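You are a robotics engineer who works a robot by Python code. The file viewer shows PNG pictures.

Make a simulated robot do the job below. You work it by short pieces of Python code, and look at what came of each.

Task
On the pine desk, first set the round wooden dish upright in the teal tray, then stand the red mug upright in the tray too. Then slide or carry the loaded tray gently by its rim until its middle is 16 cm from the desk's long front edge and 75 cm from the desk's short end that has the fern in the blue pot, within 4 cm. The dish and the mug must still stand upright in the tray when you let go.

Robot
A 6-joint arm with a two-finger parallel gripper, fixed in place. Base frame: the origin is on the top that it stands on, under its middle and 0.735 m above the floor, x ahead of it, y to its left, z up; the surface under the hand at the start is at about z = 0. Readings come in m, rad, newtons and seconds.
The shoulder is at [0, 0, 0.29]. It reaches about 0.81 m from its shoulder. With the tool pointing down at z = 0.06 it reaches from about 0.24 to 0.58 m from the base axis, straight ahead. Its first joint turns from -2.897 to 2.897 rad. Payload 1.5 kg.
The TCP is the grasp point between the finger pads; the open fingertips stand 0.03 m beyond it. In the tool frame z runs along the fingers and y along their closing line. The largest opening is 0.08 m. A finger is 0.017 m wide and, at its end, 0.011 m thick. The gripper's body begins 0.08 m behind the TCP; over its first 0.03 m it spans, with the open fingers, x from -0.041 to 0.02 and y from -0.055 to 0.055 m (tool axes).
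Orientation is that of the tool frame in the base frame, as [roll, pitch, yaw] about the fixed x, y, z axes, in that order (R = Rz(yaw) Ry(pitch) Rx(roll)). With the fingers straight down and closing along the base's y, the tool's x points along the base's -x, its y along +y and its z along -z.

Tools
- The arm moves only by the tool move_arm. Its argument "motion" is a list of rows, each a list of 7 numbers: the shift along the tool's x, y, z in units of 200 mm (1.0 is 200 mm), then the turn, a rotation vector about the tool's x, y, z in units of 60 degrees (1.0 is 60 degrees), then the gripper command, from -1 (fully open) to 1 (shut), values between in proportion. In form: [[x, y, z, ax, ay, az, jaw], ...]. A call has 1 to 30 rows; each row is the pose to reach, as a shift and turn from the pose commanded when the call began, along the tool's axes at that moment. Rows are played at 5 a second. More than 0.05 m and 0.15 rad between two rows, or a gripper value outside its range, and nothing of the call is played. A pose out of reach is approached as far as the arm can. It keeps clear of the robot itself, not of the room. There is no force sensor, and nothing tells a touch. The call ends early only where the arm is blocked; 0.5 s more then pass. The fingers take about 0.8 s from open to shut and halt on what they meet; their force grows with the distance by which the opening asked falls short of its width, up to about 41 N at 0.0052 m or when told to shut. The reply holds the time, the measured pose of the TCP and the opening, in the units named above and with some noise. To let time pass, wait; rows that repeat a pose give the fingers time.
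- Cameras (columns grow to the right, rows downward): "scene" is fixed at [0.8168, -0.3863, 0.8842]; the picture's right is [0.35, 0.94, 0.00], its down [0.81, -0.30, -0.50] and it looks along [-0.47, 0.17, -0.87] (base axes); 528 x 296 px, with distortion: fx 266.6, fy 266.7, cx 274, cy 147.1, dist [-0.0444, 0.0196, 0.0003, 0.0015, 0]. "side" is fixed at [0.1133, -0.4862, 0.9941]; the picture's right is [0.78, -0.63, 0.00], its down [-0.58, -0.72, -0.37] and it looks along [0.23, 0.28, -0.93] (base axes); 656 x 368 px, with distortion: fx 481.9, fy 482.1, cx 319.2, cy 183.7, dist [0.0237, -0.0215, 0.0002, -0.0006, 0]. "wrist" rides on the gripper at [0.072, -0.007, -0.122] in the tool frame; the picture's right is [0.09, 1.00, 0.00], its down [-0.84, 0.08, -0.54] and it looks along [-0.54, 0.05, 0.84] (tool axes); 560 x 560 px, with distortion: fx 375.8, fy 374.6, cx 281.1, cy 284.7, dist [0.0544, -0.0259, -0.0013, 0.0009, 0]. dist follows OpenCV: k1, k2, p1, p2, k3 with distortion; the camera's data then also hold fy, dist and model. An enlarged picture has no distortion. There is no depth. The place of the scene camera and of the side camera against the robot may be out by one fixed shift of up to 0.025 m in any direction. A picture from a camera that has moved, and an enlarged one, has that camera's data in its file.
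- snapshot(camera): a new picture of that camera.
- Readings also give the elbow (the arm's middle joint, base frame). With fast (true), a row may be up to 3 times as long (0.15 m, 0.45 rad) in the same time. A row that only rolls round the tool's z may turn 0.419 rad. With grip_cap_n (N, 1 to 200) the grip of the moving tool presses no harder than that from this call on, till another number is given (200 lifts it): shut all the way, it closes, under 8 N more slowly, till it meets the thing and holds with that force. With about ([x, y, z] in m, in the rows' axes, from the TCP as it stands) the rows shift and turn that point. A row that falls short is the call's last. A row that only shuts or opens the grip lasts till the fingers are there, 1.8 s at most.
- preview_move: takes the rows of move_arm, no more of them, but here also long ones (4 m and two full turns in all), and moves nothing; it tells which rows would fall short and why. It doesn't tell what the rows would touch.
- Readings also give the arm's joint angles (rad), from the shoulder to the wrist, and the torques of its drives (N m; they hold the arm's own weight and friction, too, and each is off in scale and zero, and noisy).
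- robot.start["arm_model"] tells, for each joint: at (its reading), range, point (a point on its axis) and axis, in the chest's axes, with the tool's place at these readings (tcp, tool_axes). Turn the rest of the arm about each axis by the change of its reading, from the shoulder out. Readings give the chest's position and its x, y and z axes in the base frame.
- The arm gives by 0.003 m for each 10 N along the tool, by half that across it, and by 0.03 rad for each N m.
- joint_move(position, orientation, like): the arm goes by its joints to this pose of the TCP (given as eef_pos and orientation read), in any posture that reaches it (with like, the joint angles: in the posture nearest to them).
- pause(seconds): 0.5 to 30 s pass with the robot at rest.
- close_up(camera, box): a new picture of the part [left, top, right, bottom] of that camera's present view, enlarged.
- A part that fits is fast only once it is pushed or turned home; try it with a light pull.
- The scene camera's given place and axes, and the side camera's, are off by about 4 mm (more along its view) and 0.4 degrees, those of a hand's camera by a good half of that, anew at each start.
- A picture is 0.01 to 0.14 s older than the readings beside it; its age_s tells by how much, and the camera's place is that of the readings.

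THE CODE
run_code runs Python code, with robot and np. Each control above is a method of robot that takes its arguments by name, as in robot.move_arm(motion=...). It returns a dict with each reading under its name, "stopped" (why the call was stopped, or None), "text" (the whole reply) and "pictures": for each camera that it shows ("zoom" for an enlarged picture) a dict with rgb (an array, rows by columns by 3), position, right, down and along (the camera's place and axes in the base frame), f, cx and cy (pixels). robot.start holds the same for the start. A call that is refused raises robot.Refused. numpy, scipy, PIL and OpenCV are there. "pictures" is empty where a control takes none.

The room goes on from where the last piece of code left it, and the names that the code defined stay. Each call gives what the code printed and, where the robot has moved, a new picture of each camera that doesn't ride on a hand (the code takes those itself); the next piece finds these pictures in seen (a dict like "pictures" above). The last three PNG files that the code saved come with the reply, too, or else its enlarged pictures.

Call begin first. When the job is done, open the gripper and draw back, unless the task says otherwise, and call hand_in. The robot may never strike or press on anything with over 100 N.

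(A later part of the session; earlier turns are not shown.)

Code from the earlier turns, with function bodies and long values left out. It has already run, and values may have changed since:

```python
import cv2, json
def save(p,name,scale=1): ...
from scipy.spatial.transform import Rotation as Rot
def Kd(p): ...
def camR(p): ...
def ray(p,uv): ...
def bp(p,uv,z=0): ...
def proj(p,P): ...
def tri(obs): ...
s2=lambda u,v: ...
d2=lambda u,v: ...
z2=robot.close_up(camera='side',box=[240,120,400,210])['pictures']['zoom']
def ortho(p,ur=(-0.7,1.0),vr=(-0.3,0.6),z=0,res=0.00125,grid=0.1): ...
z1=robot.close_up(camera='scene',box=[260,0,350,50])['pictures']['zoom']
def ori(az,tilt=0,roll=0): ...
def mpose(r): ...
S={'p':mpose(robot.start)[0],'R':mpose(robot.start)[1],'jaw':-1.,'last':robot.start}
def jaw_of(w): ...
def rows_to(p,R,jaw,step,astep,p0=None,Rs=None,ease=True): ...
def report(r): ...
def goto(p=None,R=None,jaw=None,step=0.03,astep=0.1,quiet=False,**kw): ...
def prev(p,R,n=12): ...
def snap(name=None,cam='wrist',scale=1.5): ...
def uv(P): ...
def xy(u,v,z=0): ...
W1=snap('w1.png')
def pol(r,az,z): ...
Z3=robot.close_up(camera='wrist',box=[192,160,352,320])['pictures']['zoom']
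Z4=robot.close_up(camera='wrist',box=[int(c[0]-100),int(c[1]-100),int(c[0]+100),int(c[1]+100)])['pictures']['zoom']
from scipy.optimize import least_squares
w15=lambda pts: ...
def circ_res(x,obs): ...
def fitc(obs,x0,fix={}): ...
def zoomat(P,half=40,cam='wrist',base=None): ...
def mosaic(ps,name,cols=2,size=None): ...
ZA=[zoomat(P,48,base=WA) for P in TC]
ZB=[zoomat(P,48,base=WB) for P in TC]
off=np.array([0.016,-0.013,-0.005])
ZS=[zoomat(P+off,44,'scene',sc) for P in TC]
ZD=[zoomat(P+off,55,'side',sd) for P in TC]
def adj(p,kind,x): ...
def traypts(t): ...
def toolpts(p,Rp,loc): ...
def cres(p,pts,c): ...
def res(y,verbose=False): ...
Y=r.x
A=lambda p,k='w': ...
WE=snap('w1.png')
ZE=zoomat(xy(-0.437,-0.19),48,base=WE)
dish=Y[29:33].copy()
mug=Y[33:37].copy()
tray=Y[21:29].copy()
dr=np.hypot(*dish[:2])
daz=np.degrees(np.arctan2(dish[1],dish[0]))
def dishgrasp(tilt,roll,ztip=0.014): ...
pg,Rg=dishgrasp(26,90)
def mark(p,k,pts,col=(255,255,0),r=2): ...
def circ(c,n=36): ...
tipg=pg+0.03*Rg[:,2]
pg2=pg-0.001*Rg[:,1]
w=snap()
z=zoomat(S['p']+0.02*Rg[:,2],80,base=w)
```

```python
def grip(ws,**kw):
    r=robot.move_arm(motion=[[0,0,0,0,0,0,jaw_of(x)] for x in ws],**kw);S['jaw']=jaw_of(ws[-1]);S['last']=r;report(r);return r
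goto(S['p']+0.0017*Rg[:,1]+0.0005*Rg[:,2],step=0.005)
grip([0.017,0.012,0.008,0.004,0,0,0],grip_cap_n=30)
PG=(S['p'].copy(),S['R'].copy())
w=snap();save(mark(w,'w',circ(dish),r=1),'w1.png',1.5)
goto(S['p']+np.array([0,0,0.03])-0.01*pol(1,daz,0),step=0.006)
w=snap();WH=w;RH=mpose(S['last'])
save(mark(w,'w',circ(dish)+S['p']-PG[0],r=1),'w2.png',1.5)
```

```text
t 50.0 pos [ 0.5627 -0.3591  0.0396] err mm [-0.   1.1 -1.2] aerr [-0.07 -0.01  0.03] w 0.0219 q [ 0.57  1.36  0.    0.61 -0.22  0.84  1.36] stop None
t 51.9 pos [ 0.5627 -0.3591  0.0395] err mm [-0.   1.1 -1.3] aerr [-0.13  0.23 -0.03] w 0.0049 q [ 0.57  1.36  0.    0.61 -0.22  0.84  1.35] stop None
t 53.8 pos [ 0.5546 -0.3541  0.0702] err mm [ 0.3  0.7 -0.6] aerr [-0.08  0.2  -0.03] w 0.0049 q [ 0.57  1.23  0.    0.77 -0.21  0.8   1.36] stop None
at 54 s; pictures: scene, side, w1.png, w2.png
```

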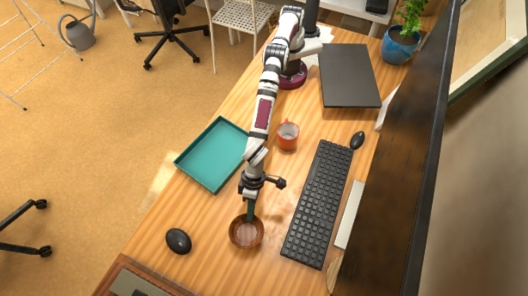

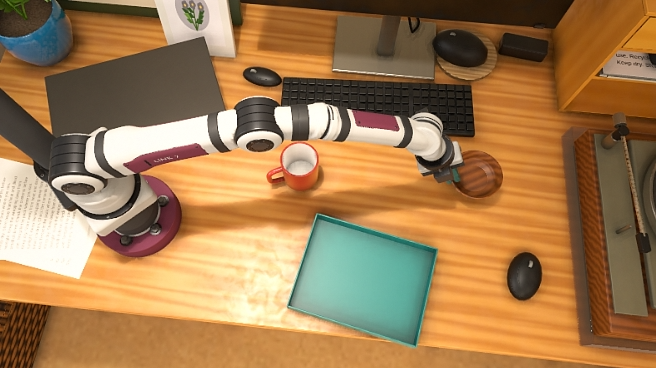

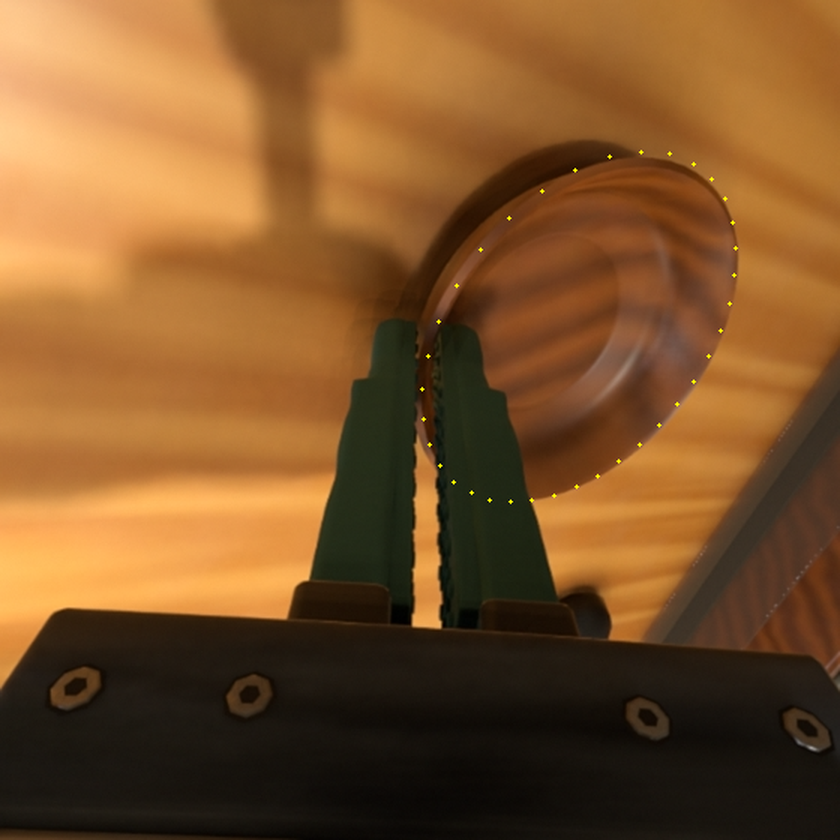

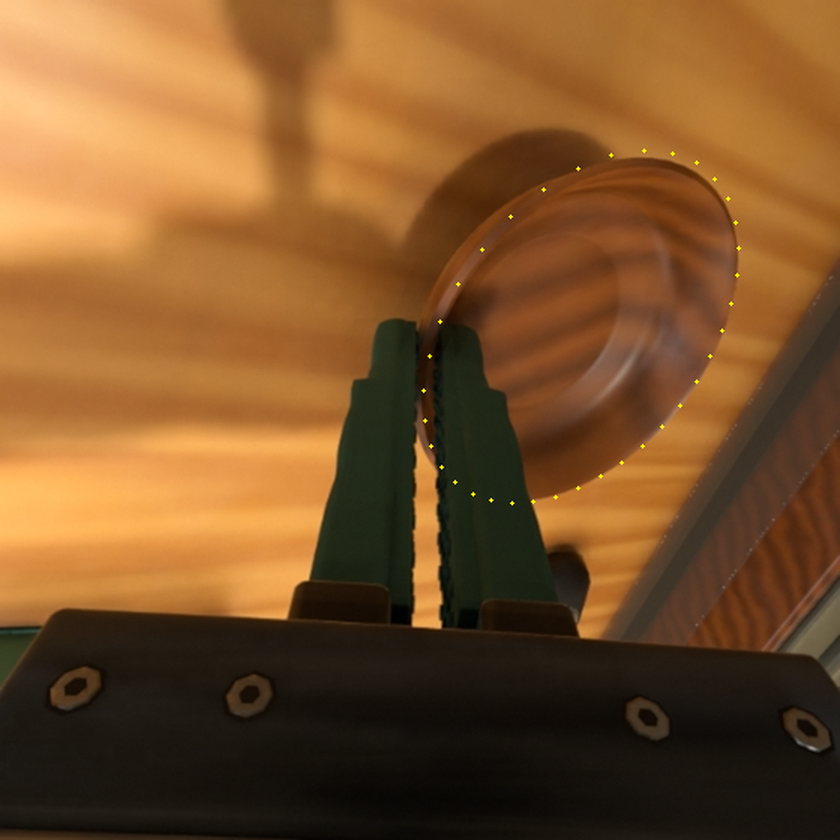

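```python
tc=np.array([tray[0],tray[1],0]);ex=np.array([np.cos(tray[2]),np.sin(tray[2]),0]);ey=np.array([-ex[1],ex[0],0])
dgoal=tc+0.055*ex
gaz=np.degrees(np.arctan2(dgoal[1],dgoal[0]))
Rz=Rot.from_euler('z',gaz-daz,degrees=True).as_matrix()
pp=dgoal+Rz@(PG[0]-np.array([dish[0],dish[1],0]))+[0,0,0.0032];Rp=Rz@PG[1]
print(pp,gaz)
goto(S['p']+np.array([0,0,0.055])-0.02*pol(1,daz,0),step=0.015,quiet=True)
goto(pp+[0,0,0.085],Rp,step=0.02,astep=0.06,quiet=True)
goto(pp+[0,0,0.02],Rp,step=0.012)
w=snap();save(mark(w,'w',circ([dgoal[0],dgoal[1],0.0305+0.0232,0.0546]),r=1),'w1.png',1.5)
z=zoomat(tc+off,80,'scene');save(z,'z1.png',2)
```

```text
[ 0.28   -0.3981  0.044 ] -54.87605566729532
t 61.1 pos [ 0.279  -0.3982  0.0643] err mm [-1.  -0.1  0.3] aerr [-0.14  0.32 -0.06] w 0.0 q [ 0.96  0.73  0.    1.89 -0.1   0.08  1.63] stop None
at 61 s; pictures: scene, side, w1.png, z1.png
```

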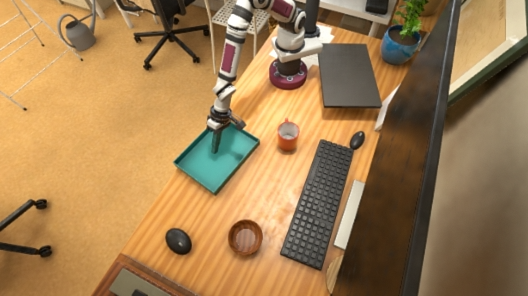

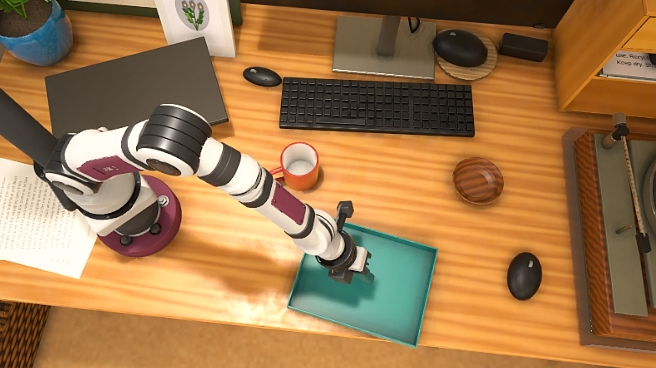

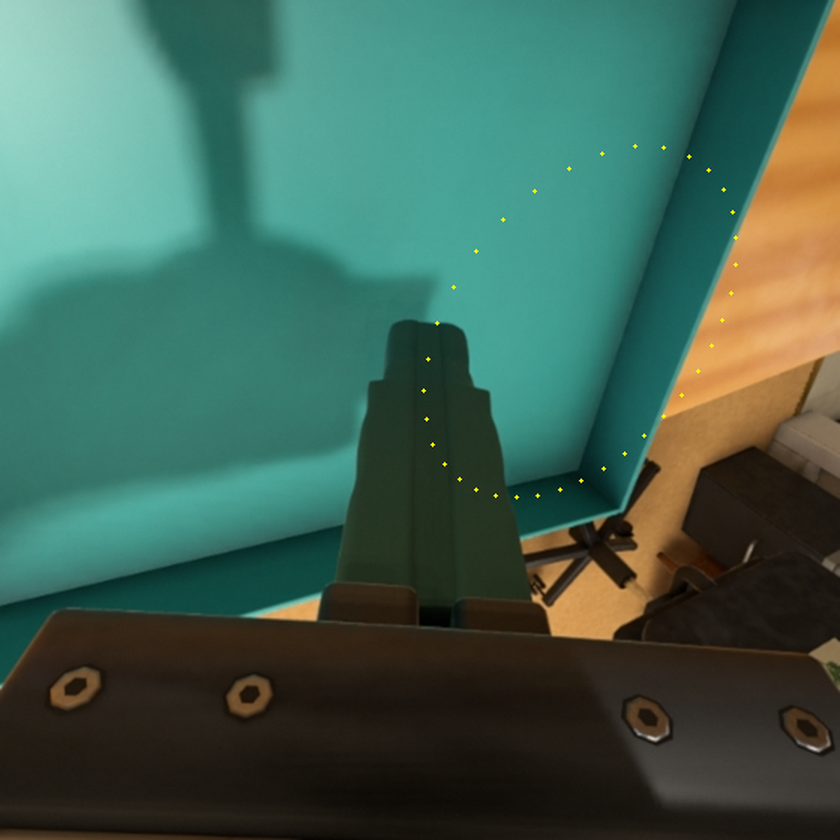

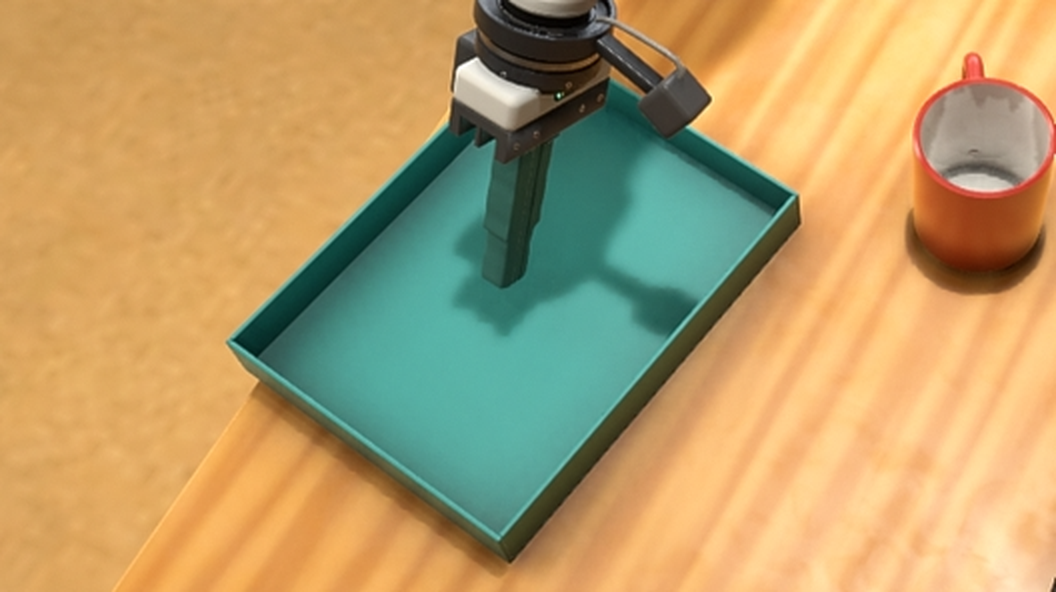

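```python
goto(S['p']+[0,0,0.09],step=0.02,quiet=True)
goto(pol(0.60,-33,0.14),ori(-33,22,90),jaw=jaw_of(0.08))
W5=snap('w1.png')
Z5=zoomat([0.611,-0.397,0.02],90,base=W5);save(mark(Z5,'w',circ(dish,60),r=1),'z1.png',1.5)
z5=zoomat(np.array([0.611,-0.397,0.02])+off,55,'side');save(mark(z5,'d',circ(dish,60),r=1),'z2.png',1.5)
def fitring(obs,c,x0):
    r=least_squares(lambda y:np.concatenate([cres(A(p,k),pts,np.r_[c[:2],y])*400 for p,k,pts in obs]),x0,x_scale=0.003);return r.x,np.round(r.fun,1)
print('shoulder',fitring([(Z3,'w',w15([(420,201),(300,224),(540,224)])),(Z4,'w',w15([(430,154),(300,165),(600,187),(200,202),(700,237)]))],dish,[0.01,0.045]))
print('inner ring',fitring([(Z3,'w',w15([(420,566),(654,410),(600,512),(330,550)])),(Z4,'w',w15([(430,422),(340,410),(600,414),(715,358)]))],dish,[0.01,0.045]))
print('inner floor',fitring([(Z3,'w',w15([(420,513),(262,385),(586,395),(420,262)])),(Z4,'w',w15([(450,367),(560,357),(330,345)]))],dish,[0.01,0.03]))
print('inner rim',fitring([(Z3,'w',w15([(420,241),(128,445),(711,450),(300,259),(540,260)])),(Z4,'w',w15([(400,284),(82,378),(789,420),(200,305),(650,324)]))],dish,[0.03,0.052]))
```

```text
t 65.4 pos [ 0.503  -0.3271  0.1407] err mm [-0.2 -0.3  0.7] aerr [ 0.06 -0.01  0.01] w 0.0799 q [ 0.58  0.9   0.    1.16 -0.21  0.81  1.36] stop None
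shoulder (array([0.0105, 0.045 ]), array([ 0. ,  0.1, -0.8, -0.6, -0. ,  0.4,  0.7, -0.1]))
inner ring (array([0.0134, 0.0435]), array([ 1.6, -0.1,  0.4,  1.3,  0.1, -0. , -0.8, -1.4]))
inner floor (array([0.0079, 0.0306]), array([-0.6,  0.2, -0.4,  0.4,  0.2, -0.2,  0.4]))
inner rim (array([0.0319, 0.0527]), array([ 0.5,  0.5, -0.4,  1.1, -0.3, -0.3,  0.2, -0.9,  0.2, -0.2]))
at 65 s; pictures: scene, side, w1.png, z1.png, z2.png
```

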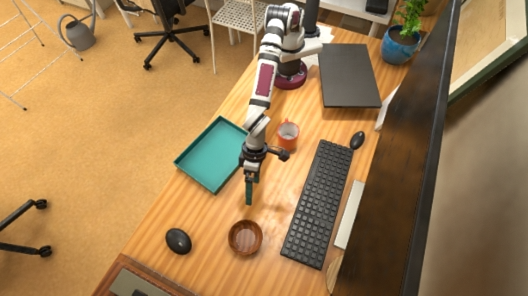

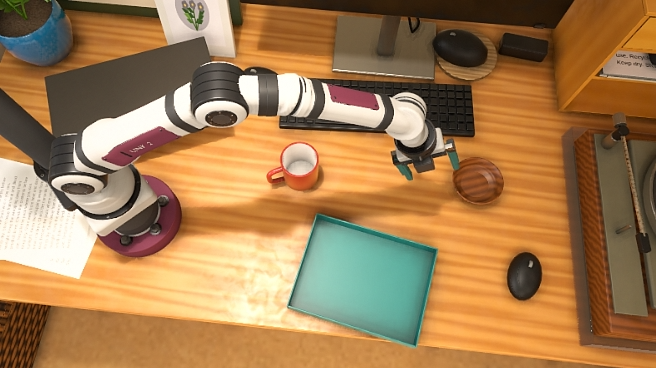

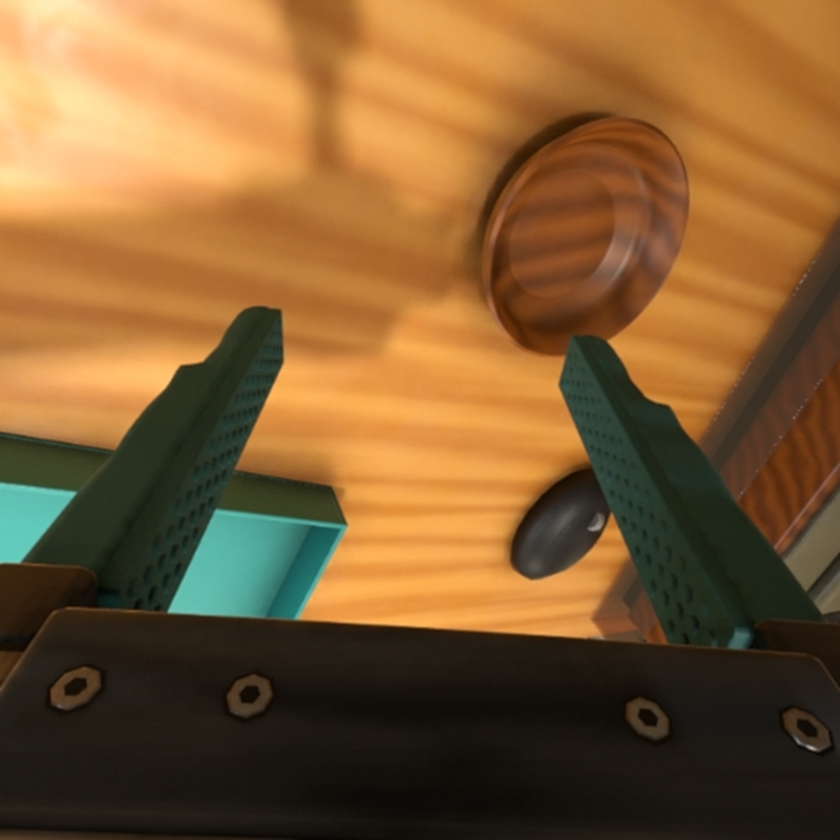

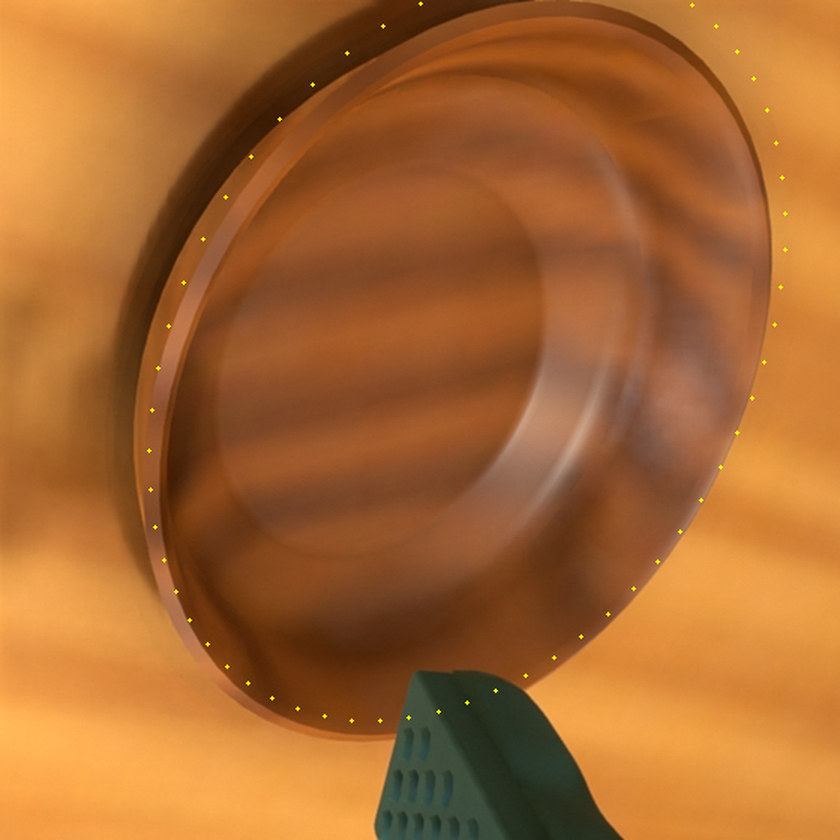

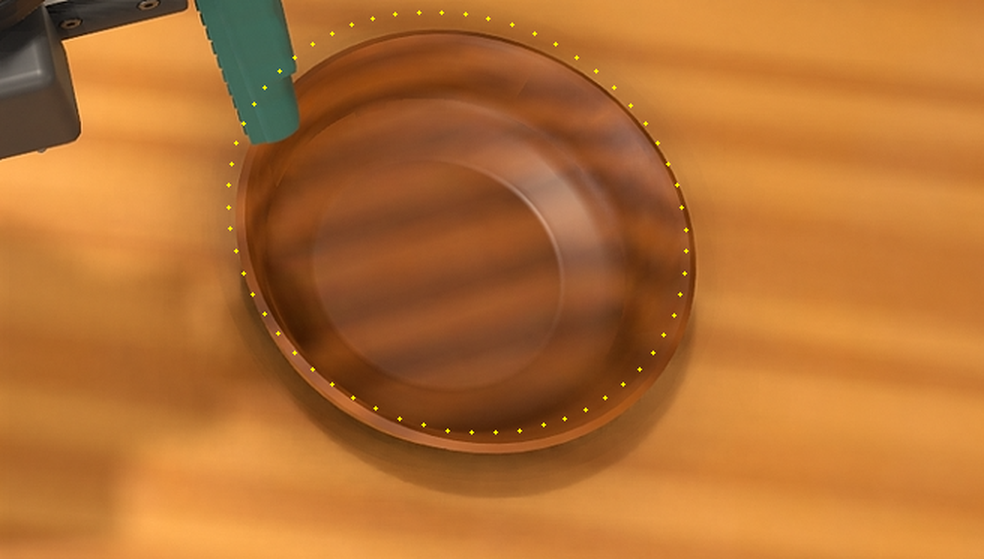

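```python
o5=[(Z5,'w',w15([(772,250),(700,50),(560,0),(700,512),(600,635),(350,741),(200,680),(144,500),(165,335)])),(z5,'d',w15([(696,260),(440,30),(480,453),(236,205),(600,82),(640,390),(300,375)]))]
r=least_squares(lambda y:np.concatenate([cres(A(p,k),pts,np.r_[y,dish[2:]])*400 for p,k,pts in o5]),dish[:2],x_scale=0.003);print(r.x,np.round(r.fun,1))
dish[:2]=r.x
dr=np.hypot(*dish[:2]);daz=np.degrees(np.arctan2(dish[1],dish[0]));print(dr,daz)
pg,Rg=dishgrasp(26,90,0.0145);print(prev(pg,Rg))
goto(pg-0.04*Rg[:,2],Rg,jaw=jaw_of(0.022),step=0.015,quiet=True,grip_cap_n=200)
grip([0.022]*3)
w=snap();z=zoomat(S['p']+0.04*Rg[:,2],80,base=w);save(mark(z,'w',circ(dish,90),r=1),'z1.png',1.5)
goto(pg,Rg,step=0.007)
w=snap();z=zoomat(S['p']+0.02*Rg[:,2],80,base=w);save(mark(z,'w',circ(dish,90),r=1),'z2.png',1.5)
```

```text
[ 0.6086 -0.3945] [ 0.3 -0.9  0.3 -0.3  0.   0.6 -1.4  0.6 -0.6 -0.7  0.3 -0.3  0.6 -0.5
 -0.2 -0.2]
0.7252245206468148 -32.951595420954845
every row is in reach
t 68.0 pos [ 0.5438 -0.353   0.0781] err mm [-0.8  0.   0.7] aerr [-0.01  0.3  -0.04] w 0.022 q [ 0.57  1.17  0.    0.87 -0.2   0.76  1.38] stop None
t 69.9 pos [ 0.5592 -0.3635  0.0409] err mm [-0.1 -1.  -0.6] aerr [-0.01  0.3   0.08] w 0.022 q [ 0.58  1.36  0.    0.61 -0.22  0.84  1.35] stop None
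at 70 s; pictures: scene, side, z1.png, z2.png
```

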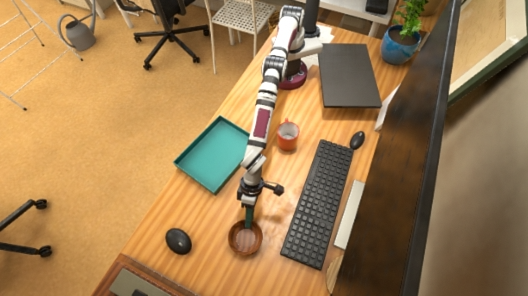

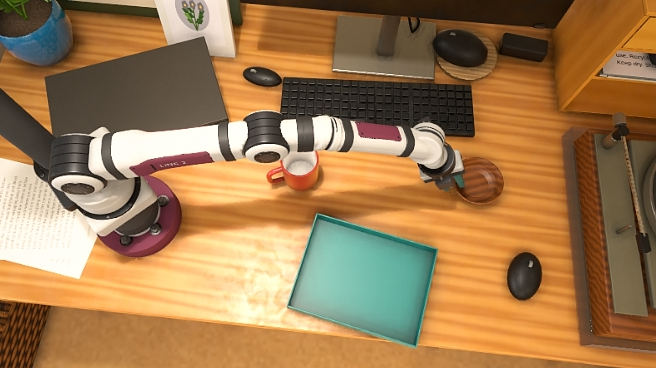

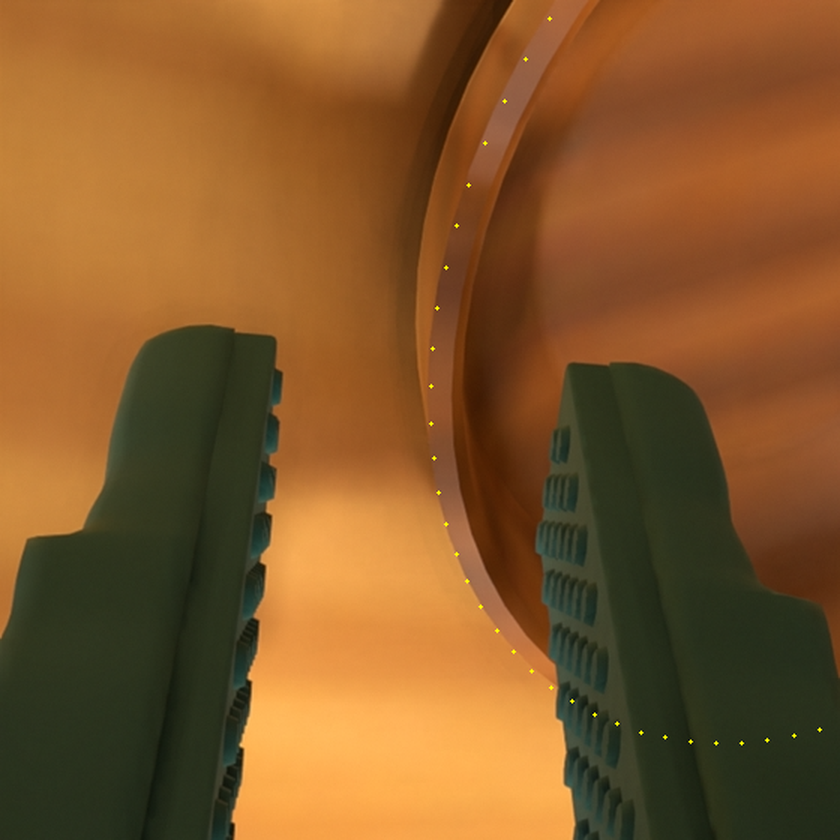

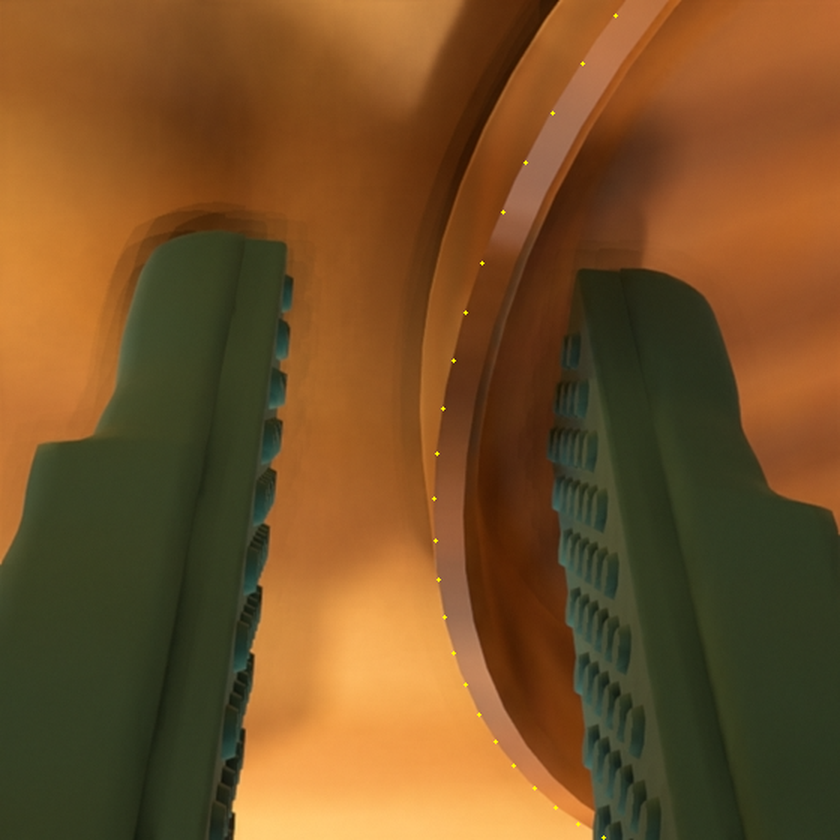

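```python
goto(S['p']+0.0015*Rg[:,1],step=0.005)
grip([0.017,0.012,0.008,0.004,0,0,0])
PG=(S['p'].copy(),S['R'].copy())
w=snap();cz=proj(w,S['p']+0.02*Rg[:,2])[0];BOX=[int(cz[0]-60),int(cz[1]-60),int(cz[0]+60),int(cz[1]+60)]
def cu(): return robot.close_up(camera='wrist',box=BOX)['pictures']['zoom']
zs=[cu()]
goto(S['p']+np.array([0,0,0.005]),step=0.003);zs.append(cu())
r=robot.pause(seconds=3);report(r)
goto(S['p']-0.015*pol(1,daz,0),step=0.008);zs.append(cu())
goto(S['p']-0.03*pol(1,daz,0),step=0.015)
r=robot.pause(seconds=2);report(r);zs.append(cu())
mosaic(zs,'za.png')
w=snap();save(mark(w,'w',circ(dish)+S['p']-PG[0],r=1),'w2.png',1.5)
```

```text
t 70.3 pos [ 0.56   -0.3642  0.0421] err mm [-0.4 -0.9 -0. ] aerr [-0.01  0.3  -0.04] w 0.022 q [ 0.58  1.36  0.    0.6  -0.22  0.85  1.35] stop None
t 72.3 pos [ 0.5599 -0.3641  0.0417] err mm [-0.5 -0.8 -0.4] aerr [-0.01  0.3  -0.04] w 0.0029 q [ 0.58  1.36  0.    0.6  -0.22  0.85  1.35] stop None
t 73.0 pos [ 0.5603 -0.3635  0.0458] err mm [-0.1 -0.2 -1.3] aerr [-0.01  0.3  -0.04] w 0.003 q [ 0.57  1.36  0.    0.6  -0.23  0.87  1.34] stop None
t 76.0 pos [ 0.5603 -0.3636  0.0458] err mm [-0.1 -0.3 -1.3] aerr [-0.01  0.3  -0.04] w 0.003 q [ 0.57  1.36  0.    0.6  -0.23  0.87  1.34] stop None
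t 76.8 pos [ 0.5486 -0.3566  0.0463] err mm [ 0.7 -1.5 -0.8] aerr [-0.01  0.3  -0.04] w 0.003 q [ 0.58  1.26  0.    0.8  -0.19  0.74  1.38] stop None
t 77.8 pos [ 0.5214 -0.3405  0.047 ] err mm [-1.3 -1.7 -0.1] aerr [0.16 0.04 0.02] w 0.003 q [ 0.58  1.12  0.    1.09 -0.14  0.55  1.43] stop None
t 79.8 pos [ 0.5213 -0.3404  0.047 ] err mm [-1.4 -1.6 -0.1] aerr [0.16 0.04 0.02] w 0.003 q [ 0.58  1.12  0.    1.1  -0.14  0.55  1.43] stop None
at 80 s; pictures: scene, side, za.png, w2.png
```

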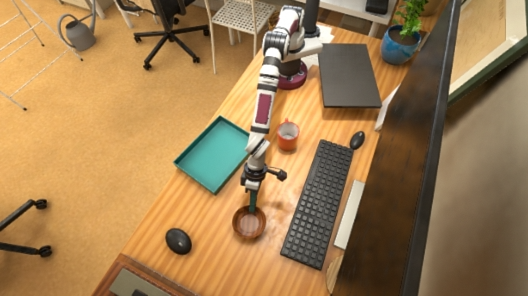

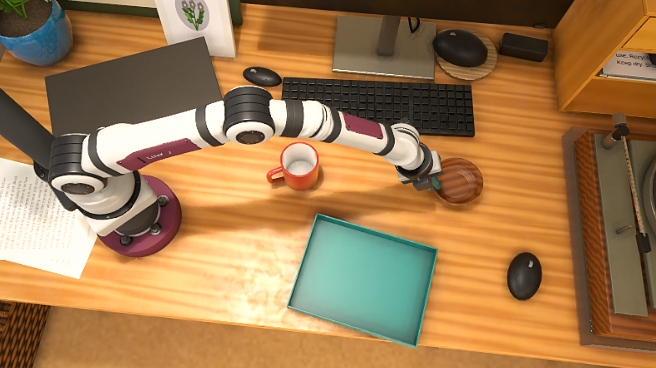

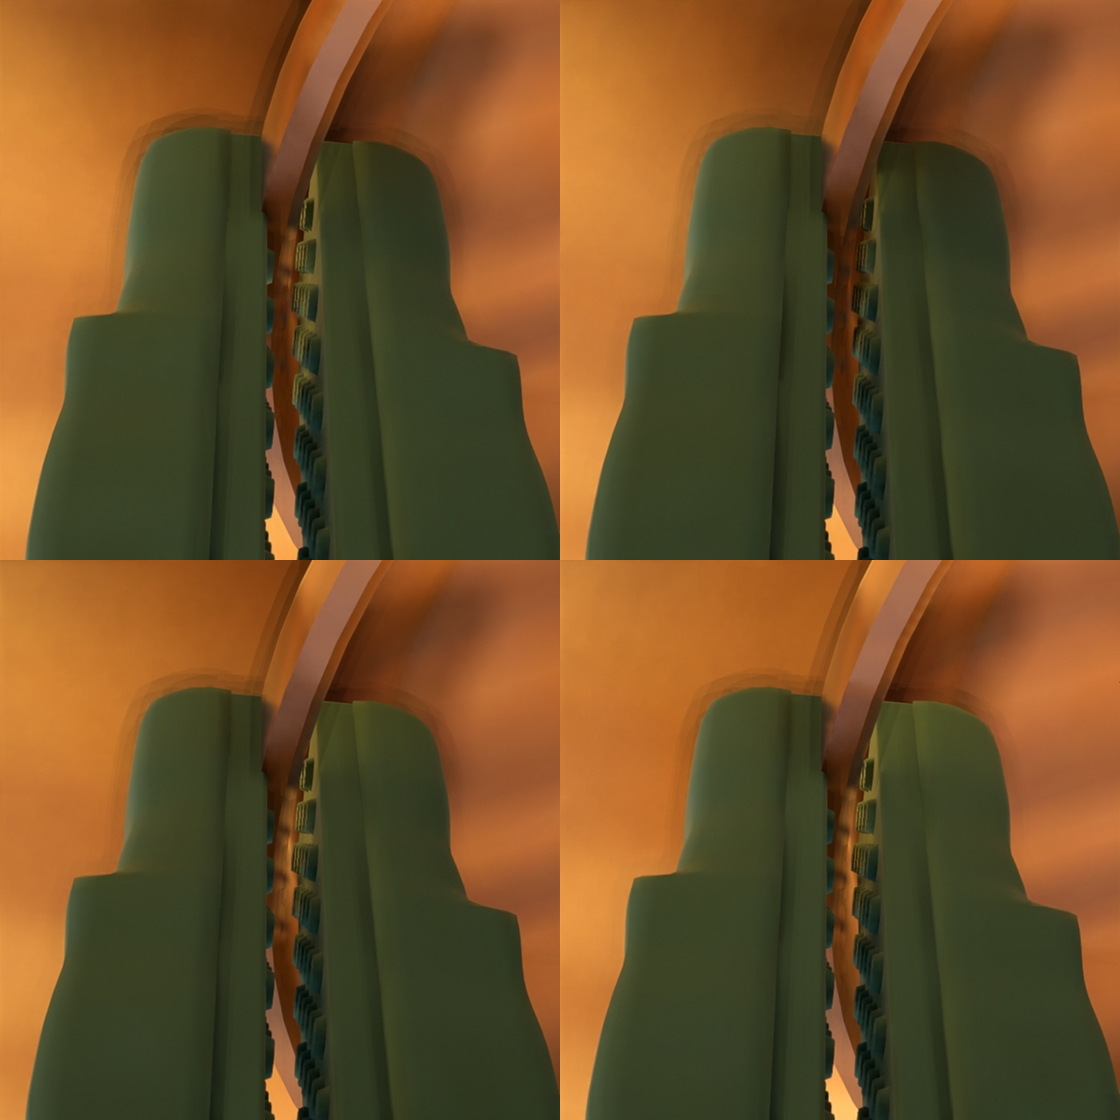

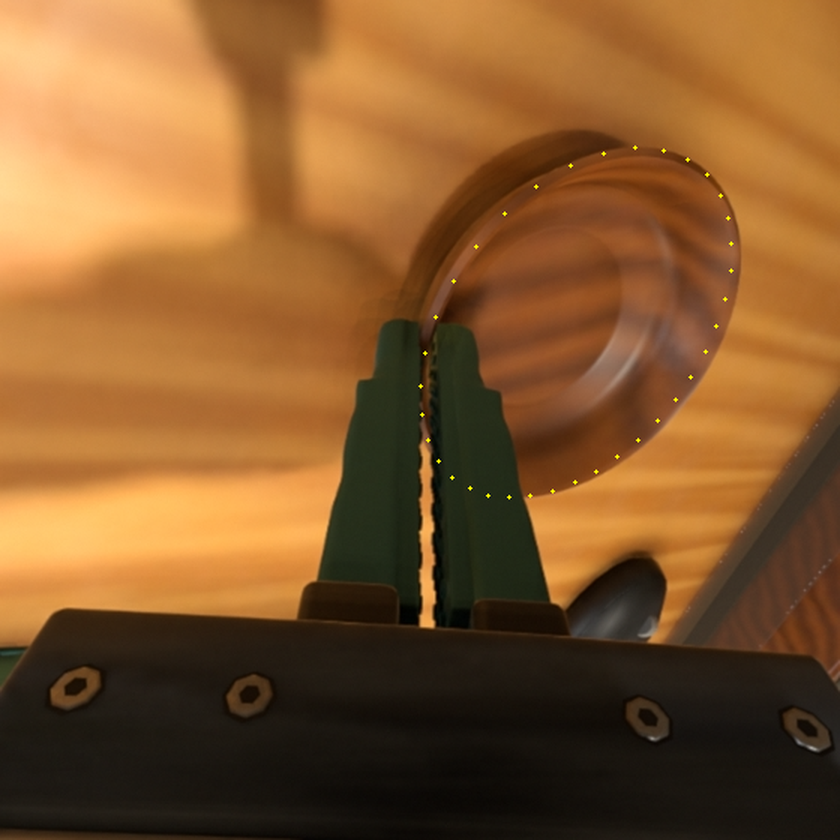

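```python
Rz=Rot.from_euler('z',gaz-daz,degrees=True).as_matrix()
pp=dgoal+Rz@(PG[0]-np.array([dish[0],dish[1],0]))+[0,0,0.0032];Rp=Rz@PG[1]
def held(lo=0.002): 
    assert S['last']['width']>lo, 'lost'
goto(S['p']+[0,0,0.02],step=0.006);held()
goto(np.r_[S['p'][:2],PG[0][2]+0.05],step=0.006);held()
mid=(S['p']+pp)/2;mid[2]=S['p'][2]
goto(mid,Rot.from_euler('z',(gaz-daz)/2,degrees=True).as_matrix()@PG[1],step=0.012,astep=0.04);held()
goto(np.r_[pp[:2],mid[2]],Rp,step=0.012,astep=0.04);held()
goto(pp+[0,0,0.01],Rp,step=0.007);held()
w=snap();save(mark(w,'w',circ([dgoal[0],dgoal[1],0.0305+0.0132,0.0546]),r=1),'w1.png',1.5)
z=zoomat(tc+off,80,'scene');save(z,'z1.png',2)
```

```text
t 81.2 pos [ 0.5217 -0.3378  0.0664] err mm [-1.   1.  -0.7] aerr [0.16 0.04 0.02] w 0.003 q [ 0.58  1.08  0.    1.11 -0.15  0.59  1.42] stop None
t 82.9 pos [ 0.5222 -0.338   0.0905] err mm [-0.5  0.8 -1.6] aerr [0.16 0.04 0.02] w 0.003 q [ 0.58  1.03  0.    1.11 -0.16  0.64  1.41] stop None
t 85.8 pos [ 0.4019 -0.3689  0.0919] err mm [ 0.5 -0.3 -0.2] aerr [ 0.05 -0.03 -0.02] w 0.003 q [ 0.74  0.79  0.    1.61 -0.13  0.34  1.55] stop None
t 88.7 pos [ 0.2808 -0.3991  0.0922] err mm [ 0.6 -0.8  0.1] aerr [0.24 0.17 0.28] w 0.003 q [ 0.96  0.66  0.    1.88 -0.04  0.18  1.52] stop None
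t 90.8 pos [ 0.2811 -0.3985  0.0554] err mm [ 0.9 -0.2  0.1] aerr [0.18 0.27 0.28] w 0.003 q [ 0.96  0.75  0.    1.88 -0.01  0.07  1.54] stop None
at 91 s; pictures: scene, side, w1.png, z1.png
```

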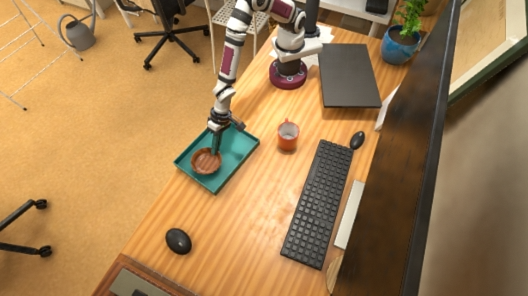

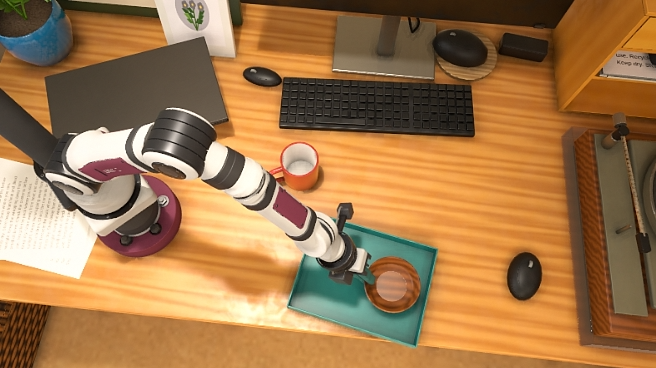

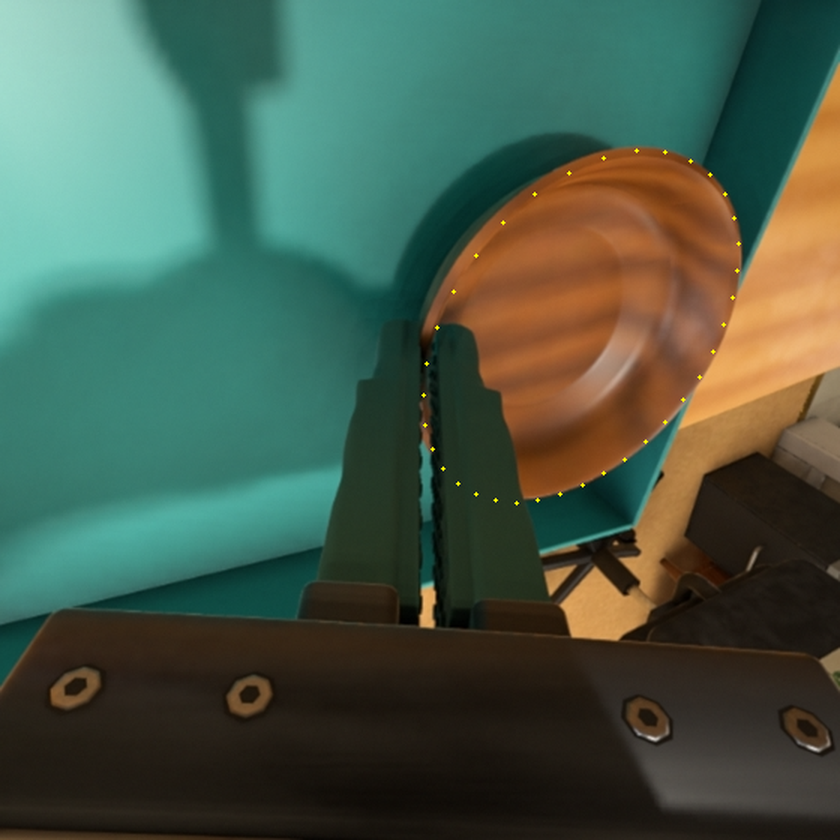

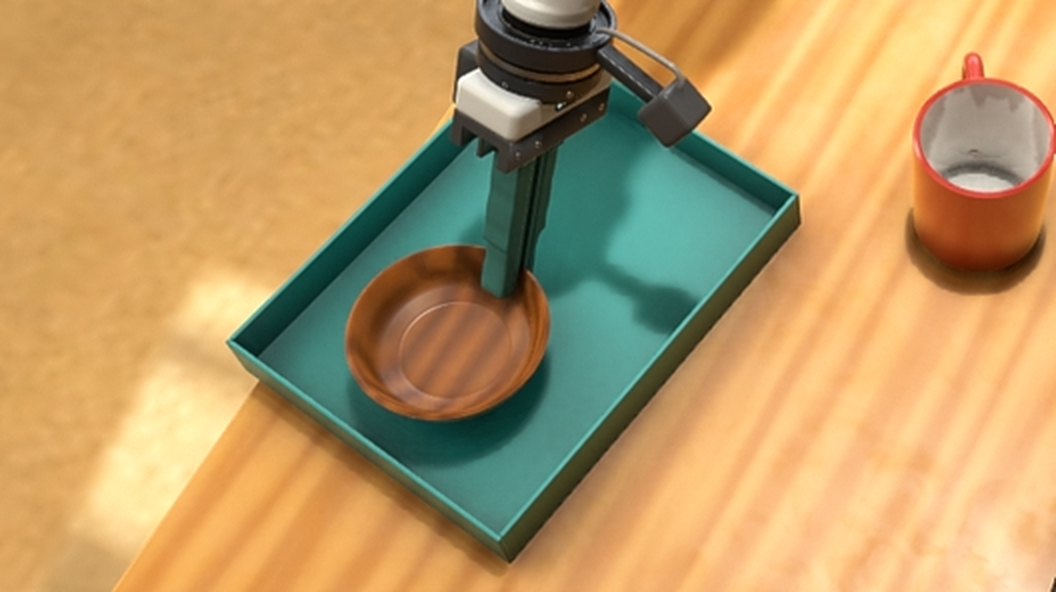

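```python
goto(pp+[0,0,-0.0003],Rp,step=0.003);held()
grip([0.007,0.011,0.015,0.019,0.019,0.019])
w=snap('w1.png')
goto(S['p']-0.035*Rp[:,2],step=0.007,quiet=True)
goto(S['p']+[0,0,0.11],step=0.02)
z=zoomat(tc+off,80,'scene');save(z,'z1.png',2)
```

```text
t 92.2 pos [ 0.2809 -0.3985  0.0452] err mm [ 0.7 -0.2  0.2] aerr [0.18 0.27 0.28] w 0.003 q [0.96 0.78 0.   1.87 0.   0.04 1.54] stop None
t 94.0 pos [ 0.281  -0.3985  0.045 ] err mm [ 0.8 -0.2 -0. ] aerr [ 0.04 -0.04  0.23] w 0.019 q [0.96 0.78 0.   1.88 0.02 0.03 1.53] stop None
t 97.6 pos [ 0.272  -0.3868  0.1864] err mm [ 0.6 -1.  -0.1] aerr [0.07 0.12 0.17] w 0.019 q [ 0.96  0.4   0.    1.9  -0.11  0.45  1.45] stop None
at 98 s; pictures: scene, side, w1.png, z1.png
```

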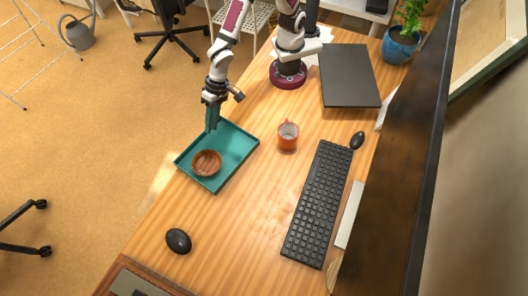

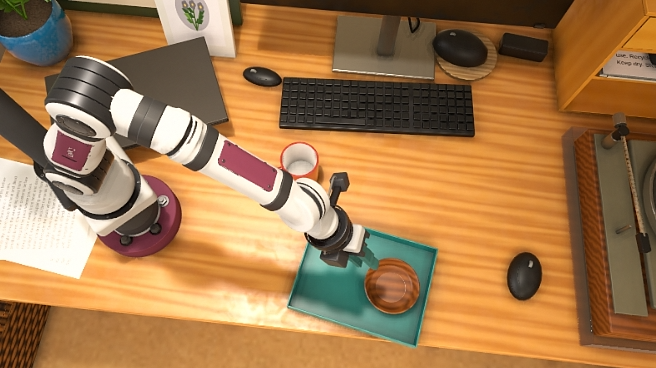

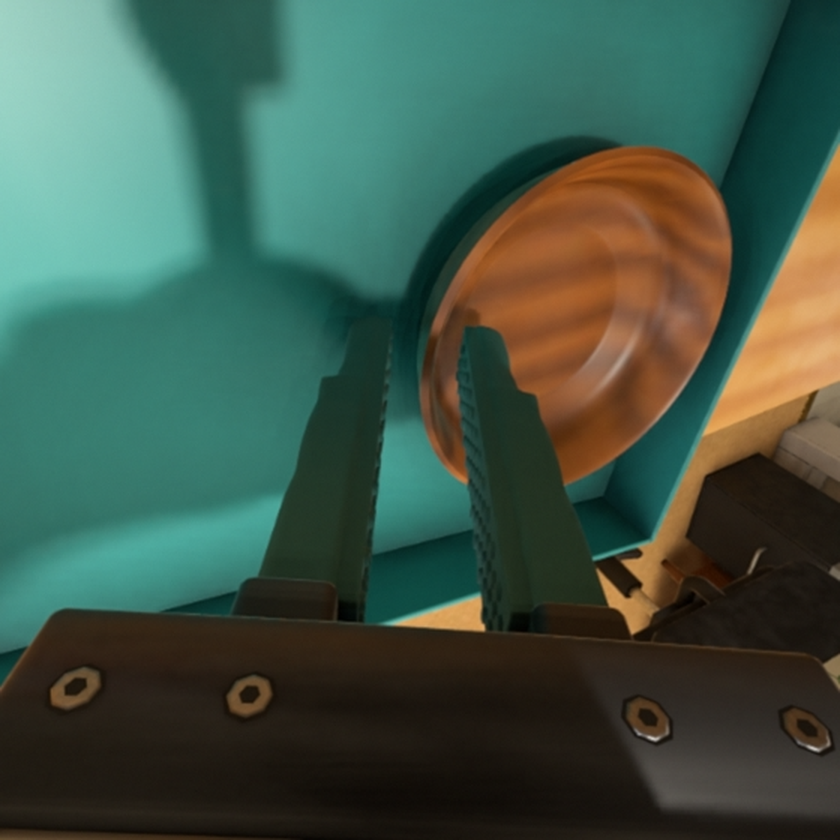

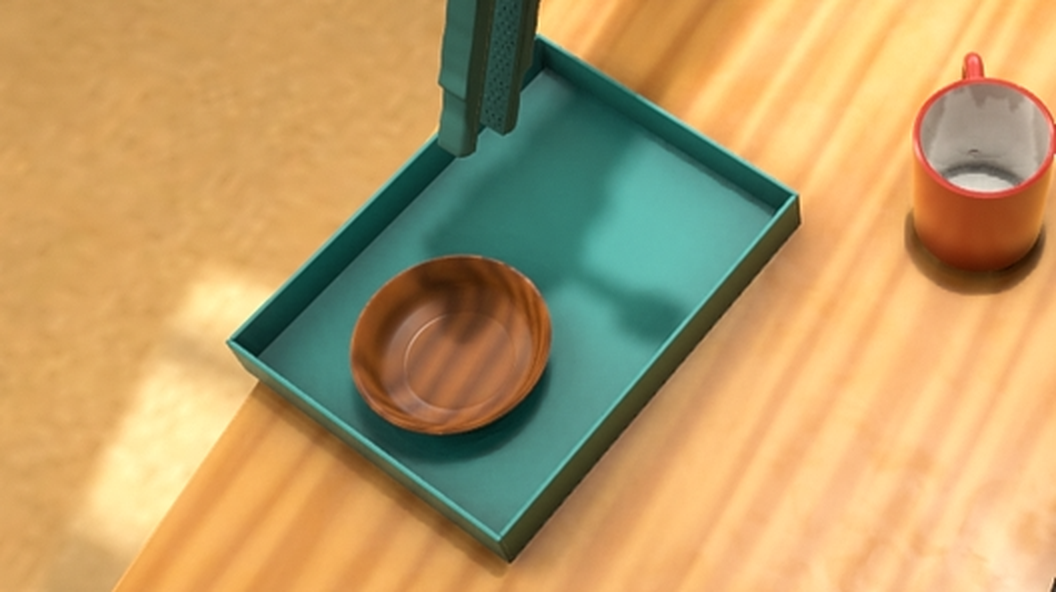

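```python
ht,e=tri([(A(W1),w15((430,36))),(A(z2,'d'),(110,236))]);print(ht,e)
hd=bp(A(W1),w15([(430,40),(430,110)]),0.072);print(hd)
haz=np.degrees(np.arctan2(*(hd[0,:2]-mug[:2])[::-1]));print('handle az',haz,np.linalg.norm(hd[0,:2]-mug[:2]))
maz=haz-180 if haz>0 else haz+180
Rm=ori(maz,0,90);pm=np.r_[mug[:2],0]+pol(mug[3]-0.002,maz,0.080)
print(pm,prev(pm+[0,0,0.11],Rm))
goto(pm+[0,0,0.11],Rm,jaw=jaw_of(0.03),step=0.025,quiet=True)
goto(pm+[0,0,0.055],Rm,step=0.015)
w=snap();WM=w;save(mark(w,'w',circ(mug),r=1),'w1.png',1.5)
ZM=zoomat(np.r_[mug[:2],0.088],130,base=w);save(mark(ZM,'w',circ(mug,60),r=1),'z1.png',1.5)
```

```text
[ 0.2564 -0.1154  0.0573] [array([ 0.1, -0.7]), array([ 0.8, -0.2])]
[[ 0.2585 -0.1163  0.072 ]
 [ 0.2871 -0.1251  0.072 ]]
handle az 162.88562131886835 0.07142838915604978
[ 0.3627 -0.1484  0.08  ] every row is in reach
t 102.4 pos [ 0.3613 -0.1479  0.1349] err mm [-1.4  0.5 -0.1] aerr [-0.17  0.02 -0.29] w 0.0299 q [ 0.39  0.51  0.    1.85 -0.24  0.91  1.25] stop None
at 102 s; pictures: scene, side, w1.png, z1.png
```

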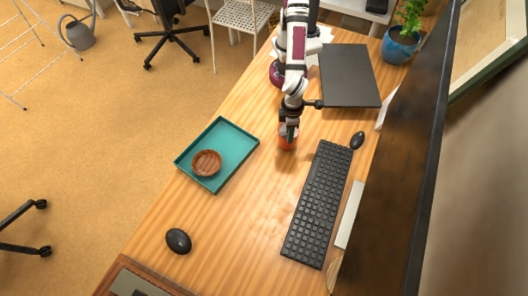

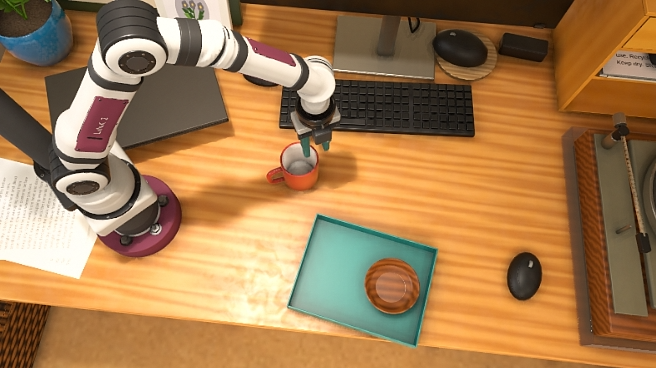

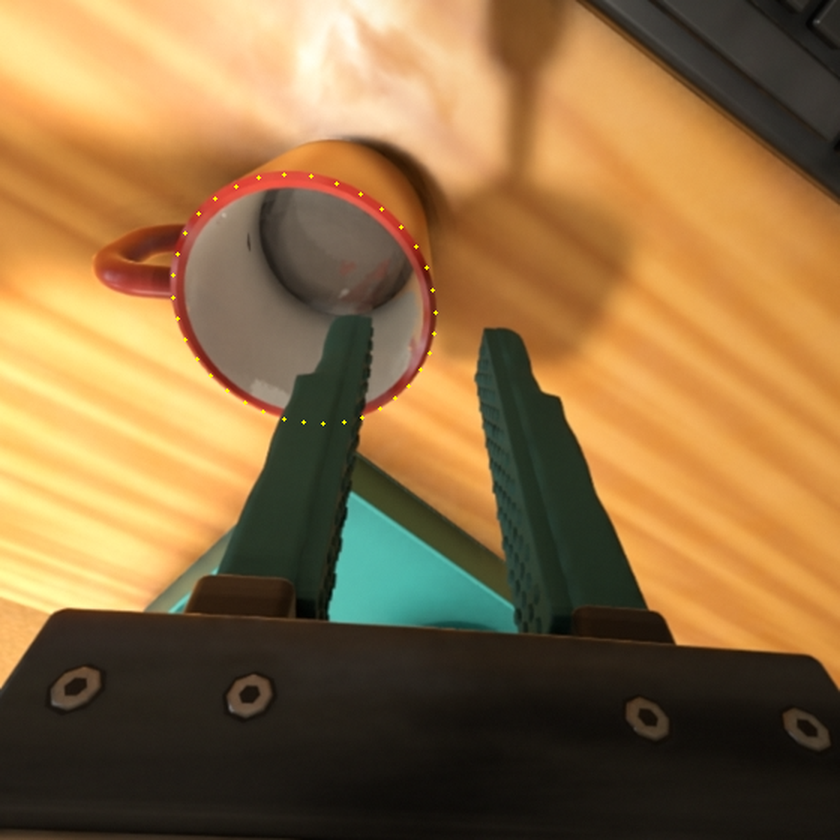

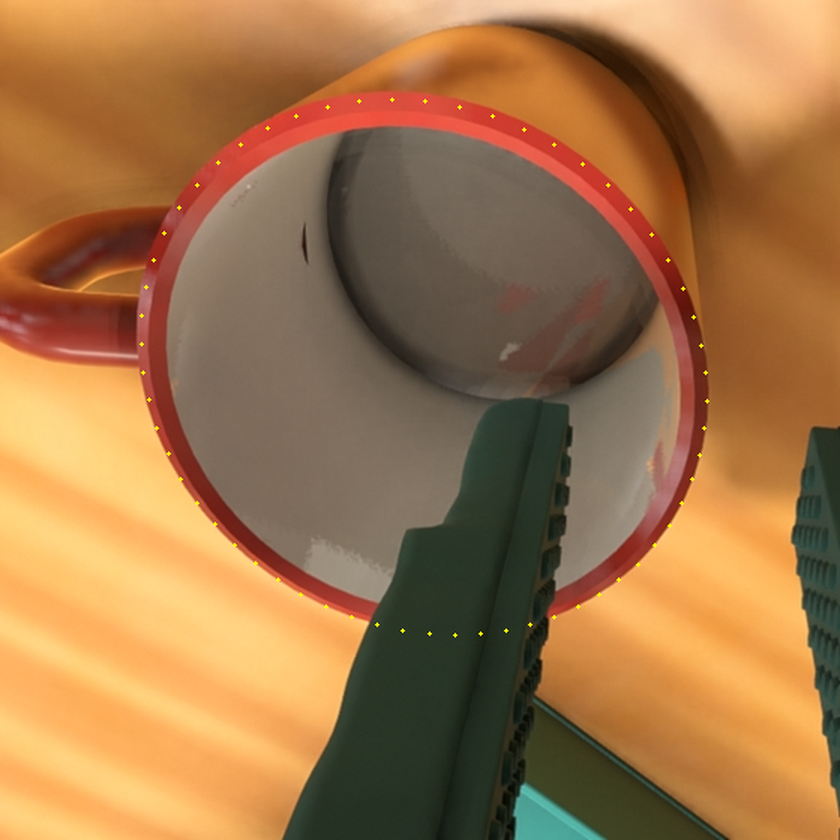

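```python
goto(pm+0.0005*Rm[:,1],Rm,step=0.009)
w=snap();save(mark(w,'w',circ(mug),r=1),'w1.png',1.2)
grip([0.025,0.02,0.015,0.011,0.007,0.0035,0,0,0])
PM=(S['p'].copy(),S['R'].copy())
w=snap();a=mark(w,'w',circ(mug),r=1)
goto(S['p']+[0,0,0.006],step=0.003);held()
w=snap();b=mark(w,'w',circ(mug)+S['p']-PM[0],r=1)
r=robot.pause(seconds=3);report(r)
goto(S['p']+[0,-0.01,0.0],step=0.006);held()
w=snap();c=mark(w,'w',circ(mug)+S['p']-PM[0],r=1)
mosaic([a,b,c],'za.png',3)
```

```text
t 104.6 pos [ 0.3633 -0.1491  0.0791] err mm [ 0.1 -0.6 -0.9] aerr [-0.17  0.02 -0.29] w 0.0299 q [ 0.39  0.64  0.    1.87 -0.2   0.74  1.3 ] stop None
t 107.1 pos [ 0.3625 -0.1482  0.0808] err mm [-0.7  0.3  0.8] aerr [-0.05  0.41 -0.18] w 0.0054 q [ 0.39  0.64  0.    1.86 -0.2   0.75  1.3 ] stop None
t 108.4 pos [ 0.3639 -0.1488  0.0856] err mm [ 0.7 -0.3 -0.4] aerr [-0.14 -0.05 -0.01] w 0.0054 q [ 0.39  0.63  0.    1.87 -0.2   0.75  1.29] stop None
t 111.4 pos [ 0.3638 -0.1487  0.0855] err mm [ 0.6 -0.2 -0.5] aerr [-0.14 -0.05 -0.01] w 0.0054 q [ 0.39  0.63  0.    1.87 -0.2   0.75  1.29] stop None
t 112.2 pos [ 0.3649 -0.1579  0.0865] err mm [1.7 0.6 0.5] aerr [-0.14 -0.05 -0.01] w 0.0054 q [ 0.41  0.63  0.    1.85 -0.2   0.76  1.26] stop None
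at 112 s; pictures: scene, side, w1.png, za.png
```

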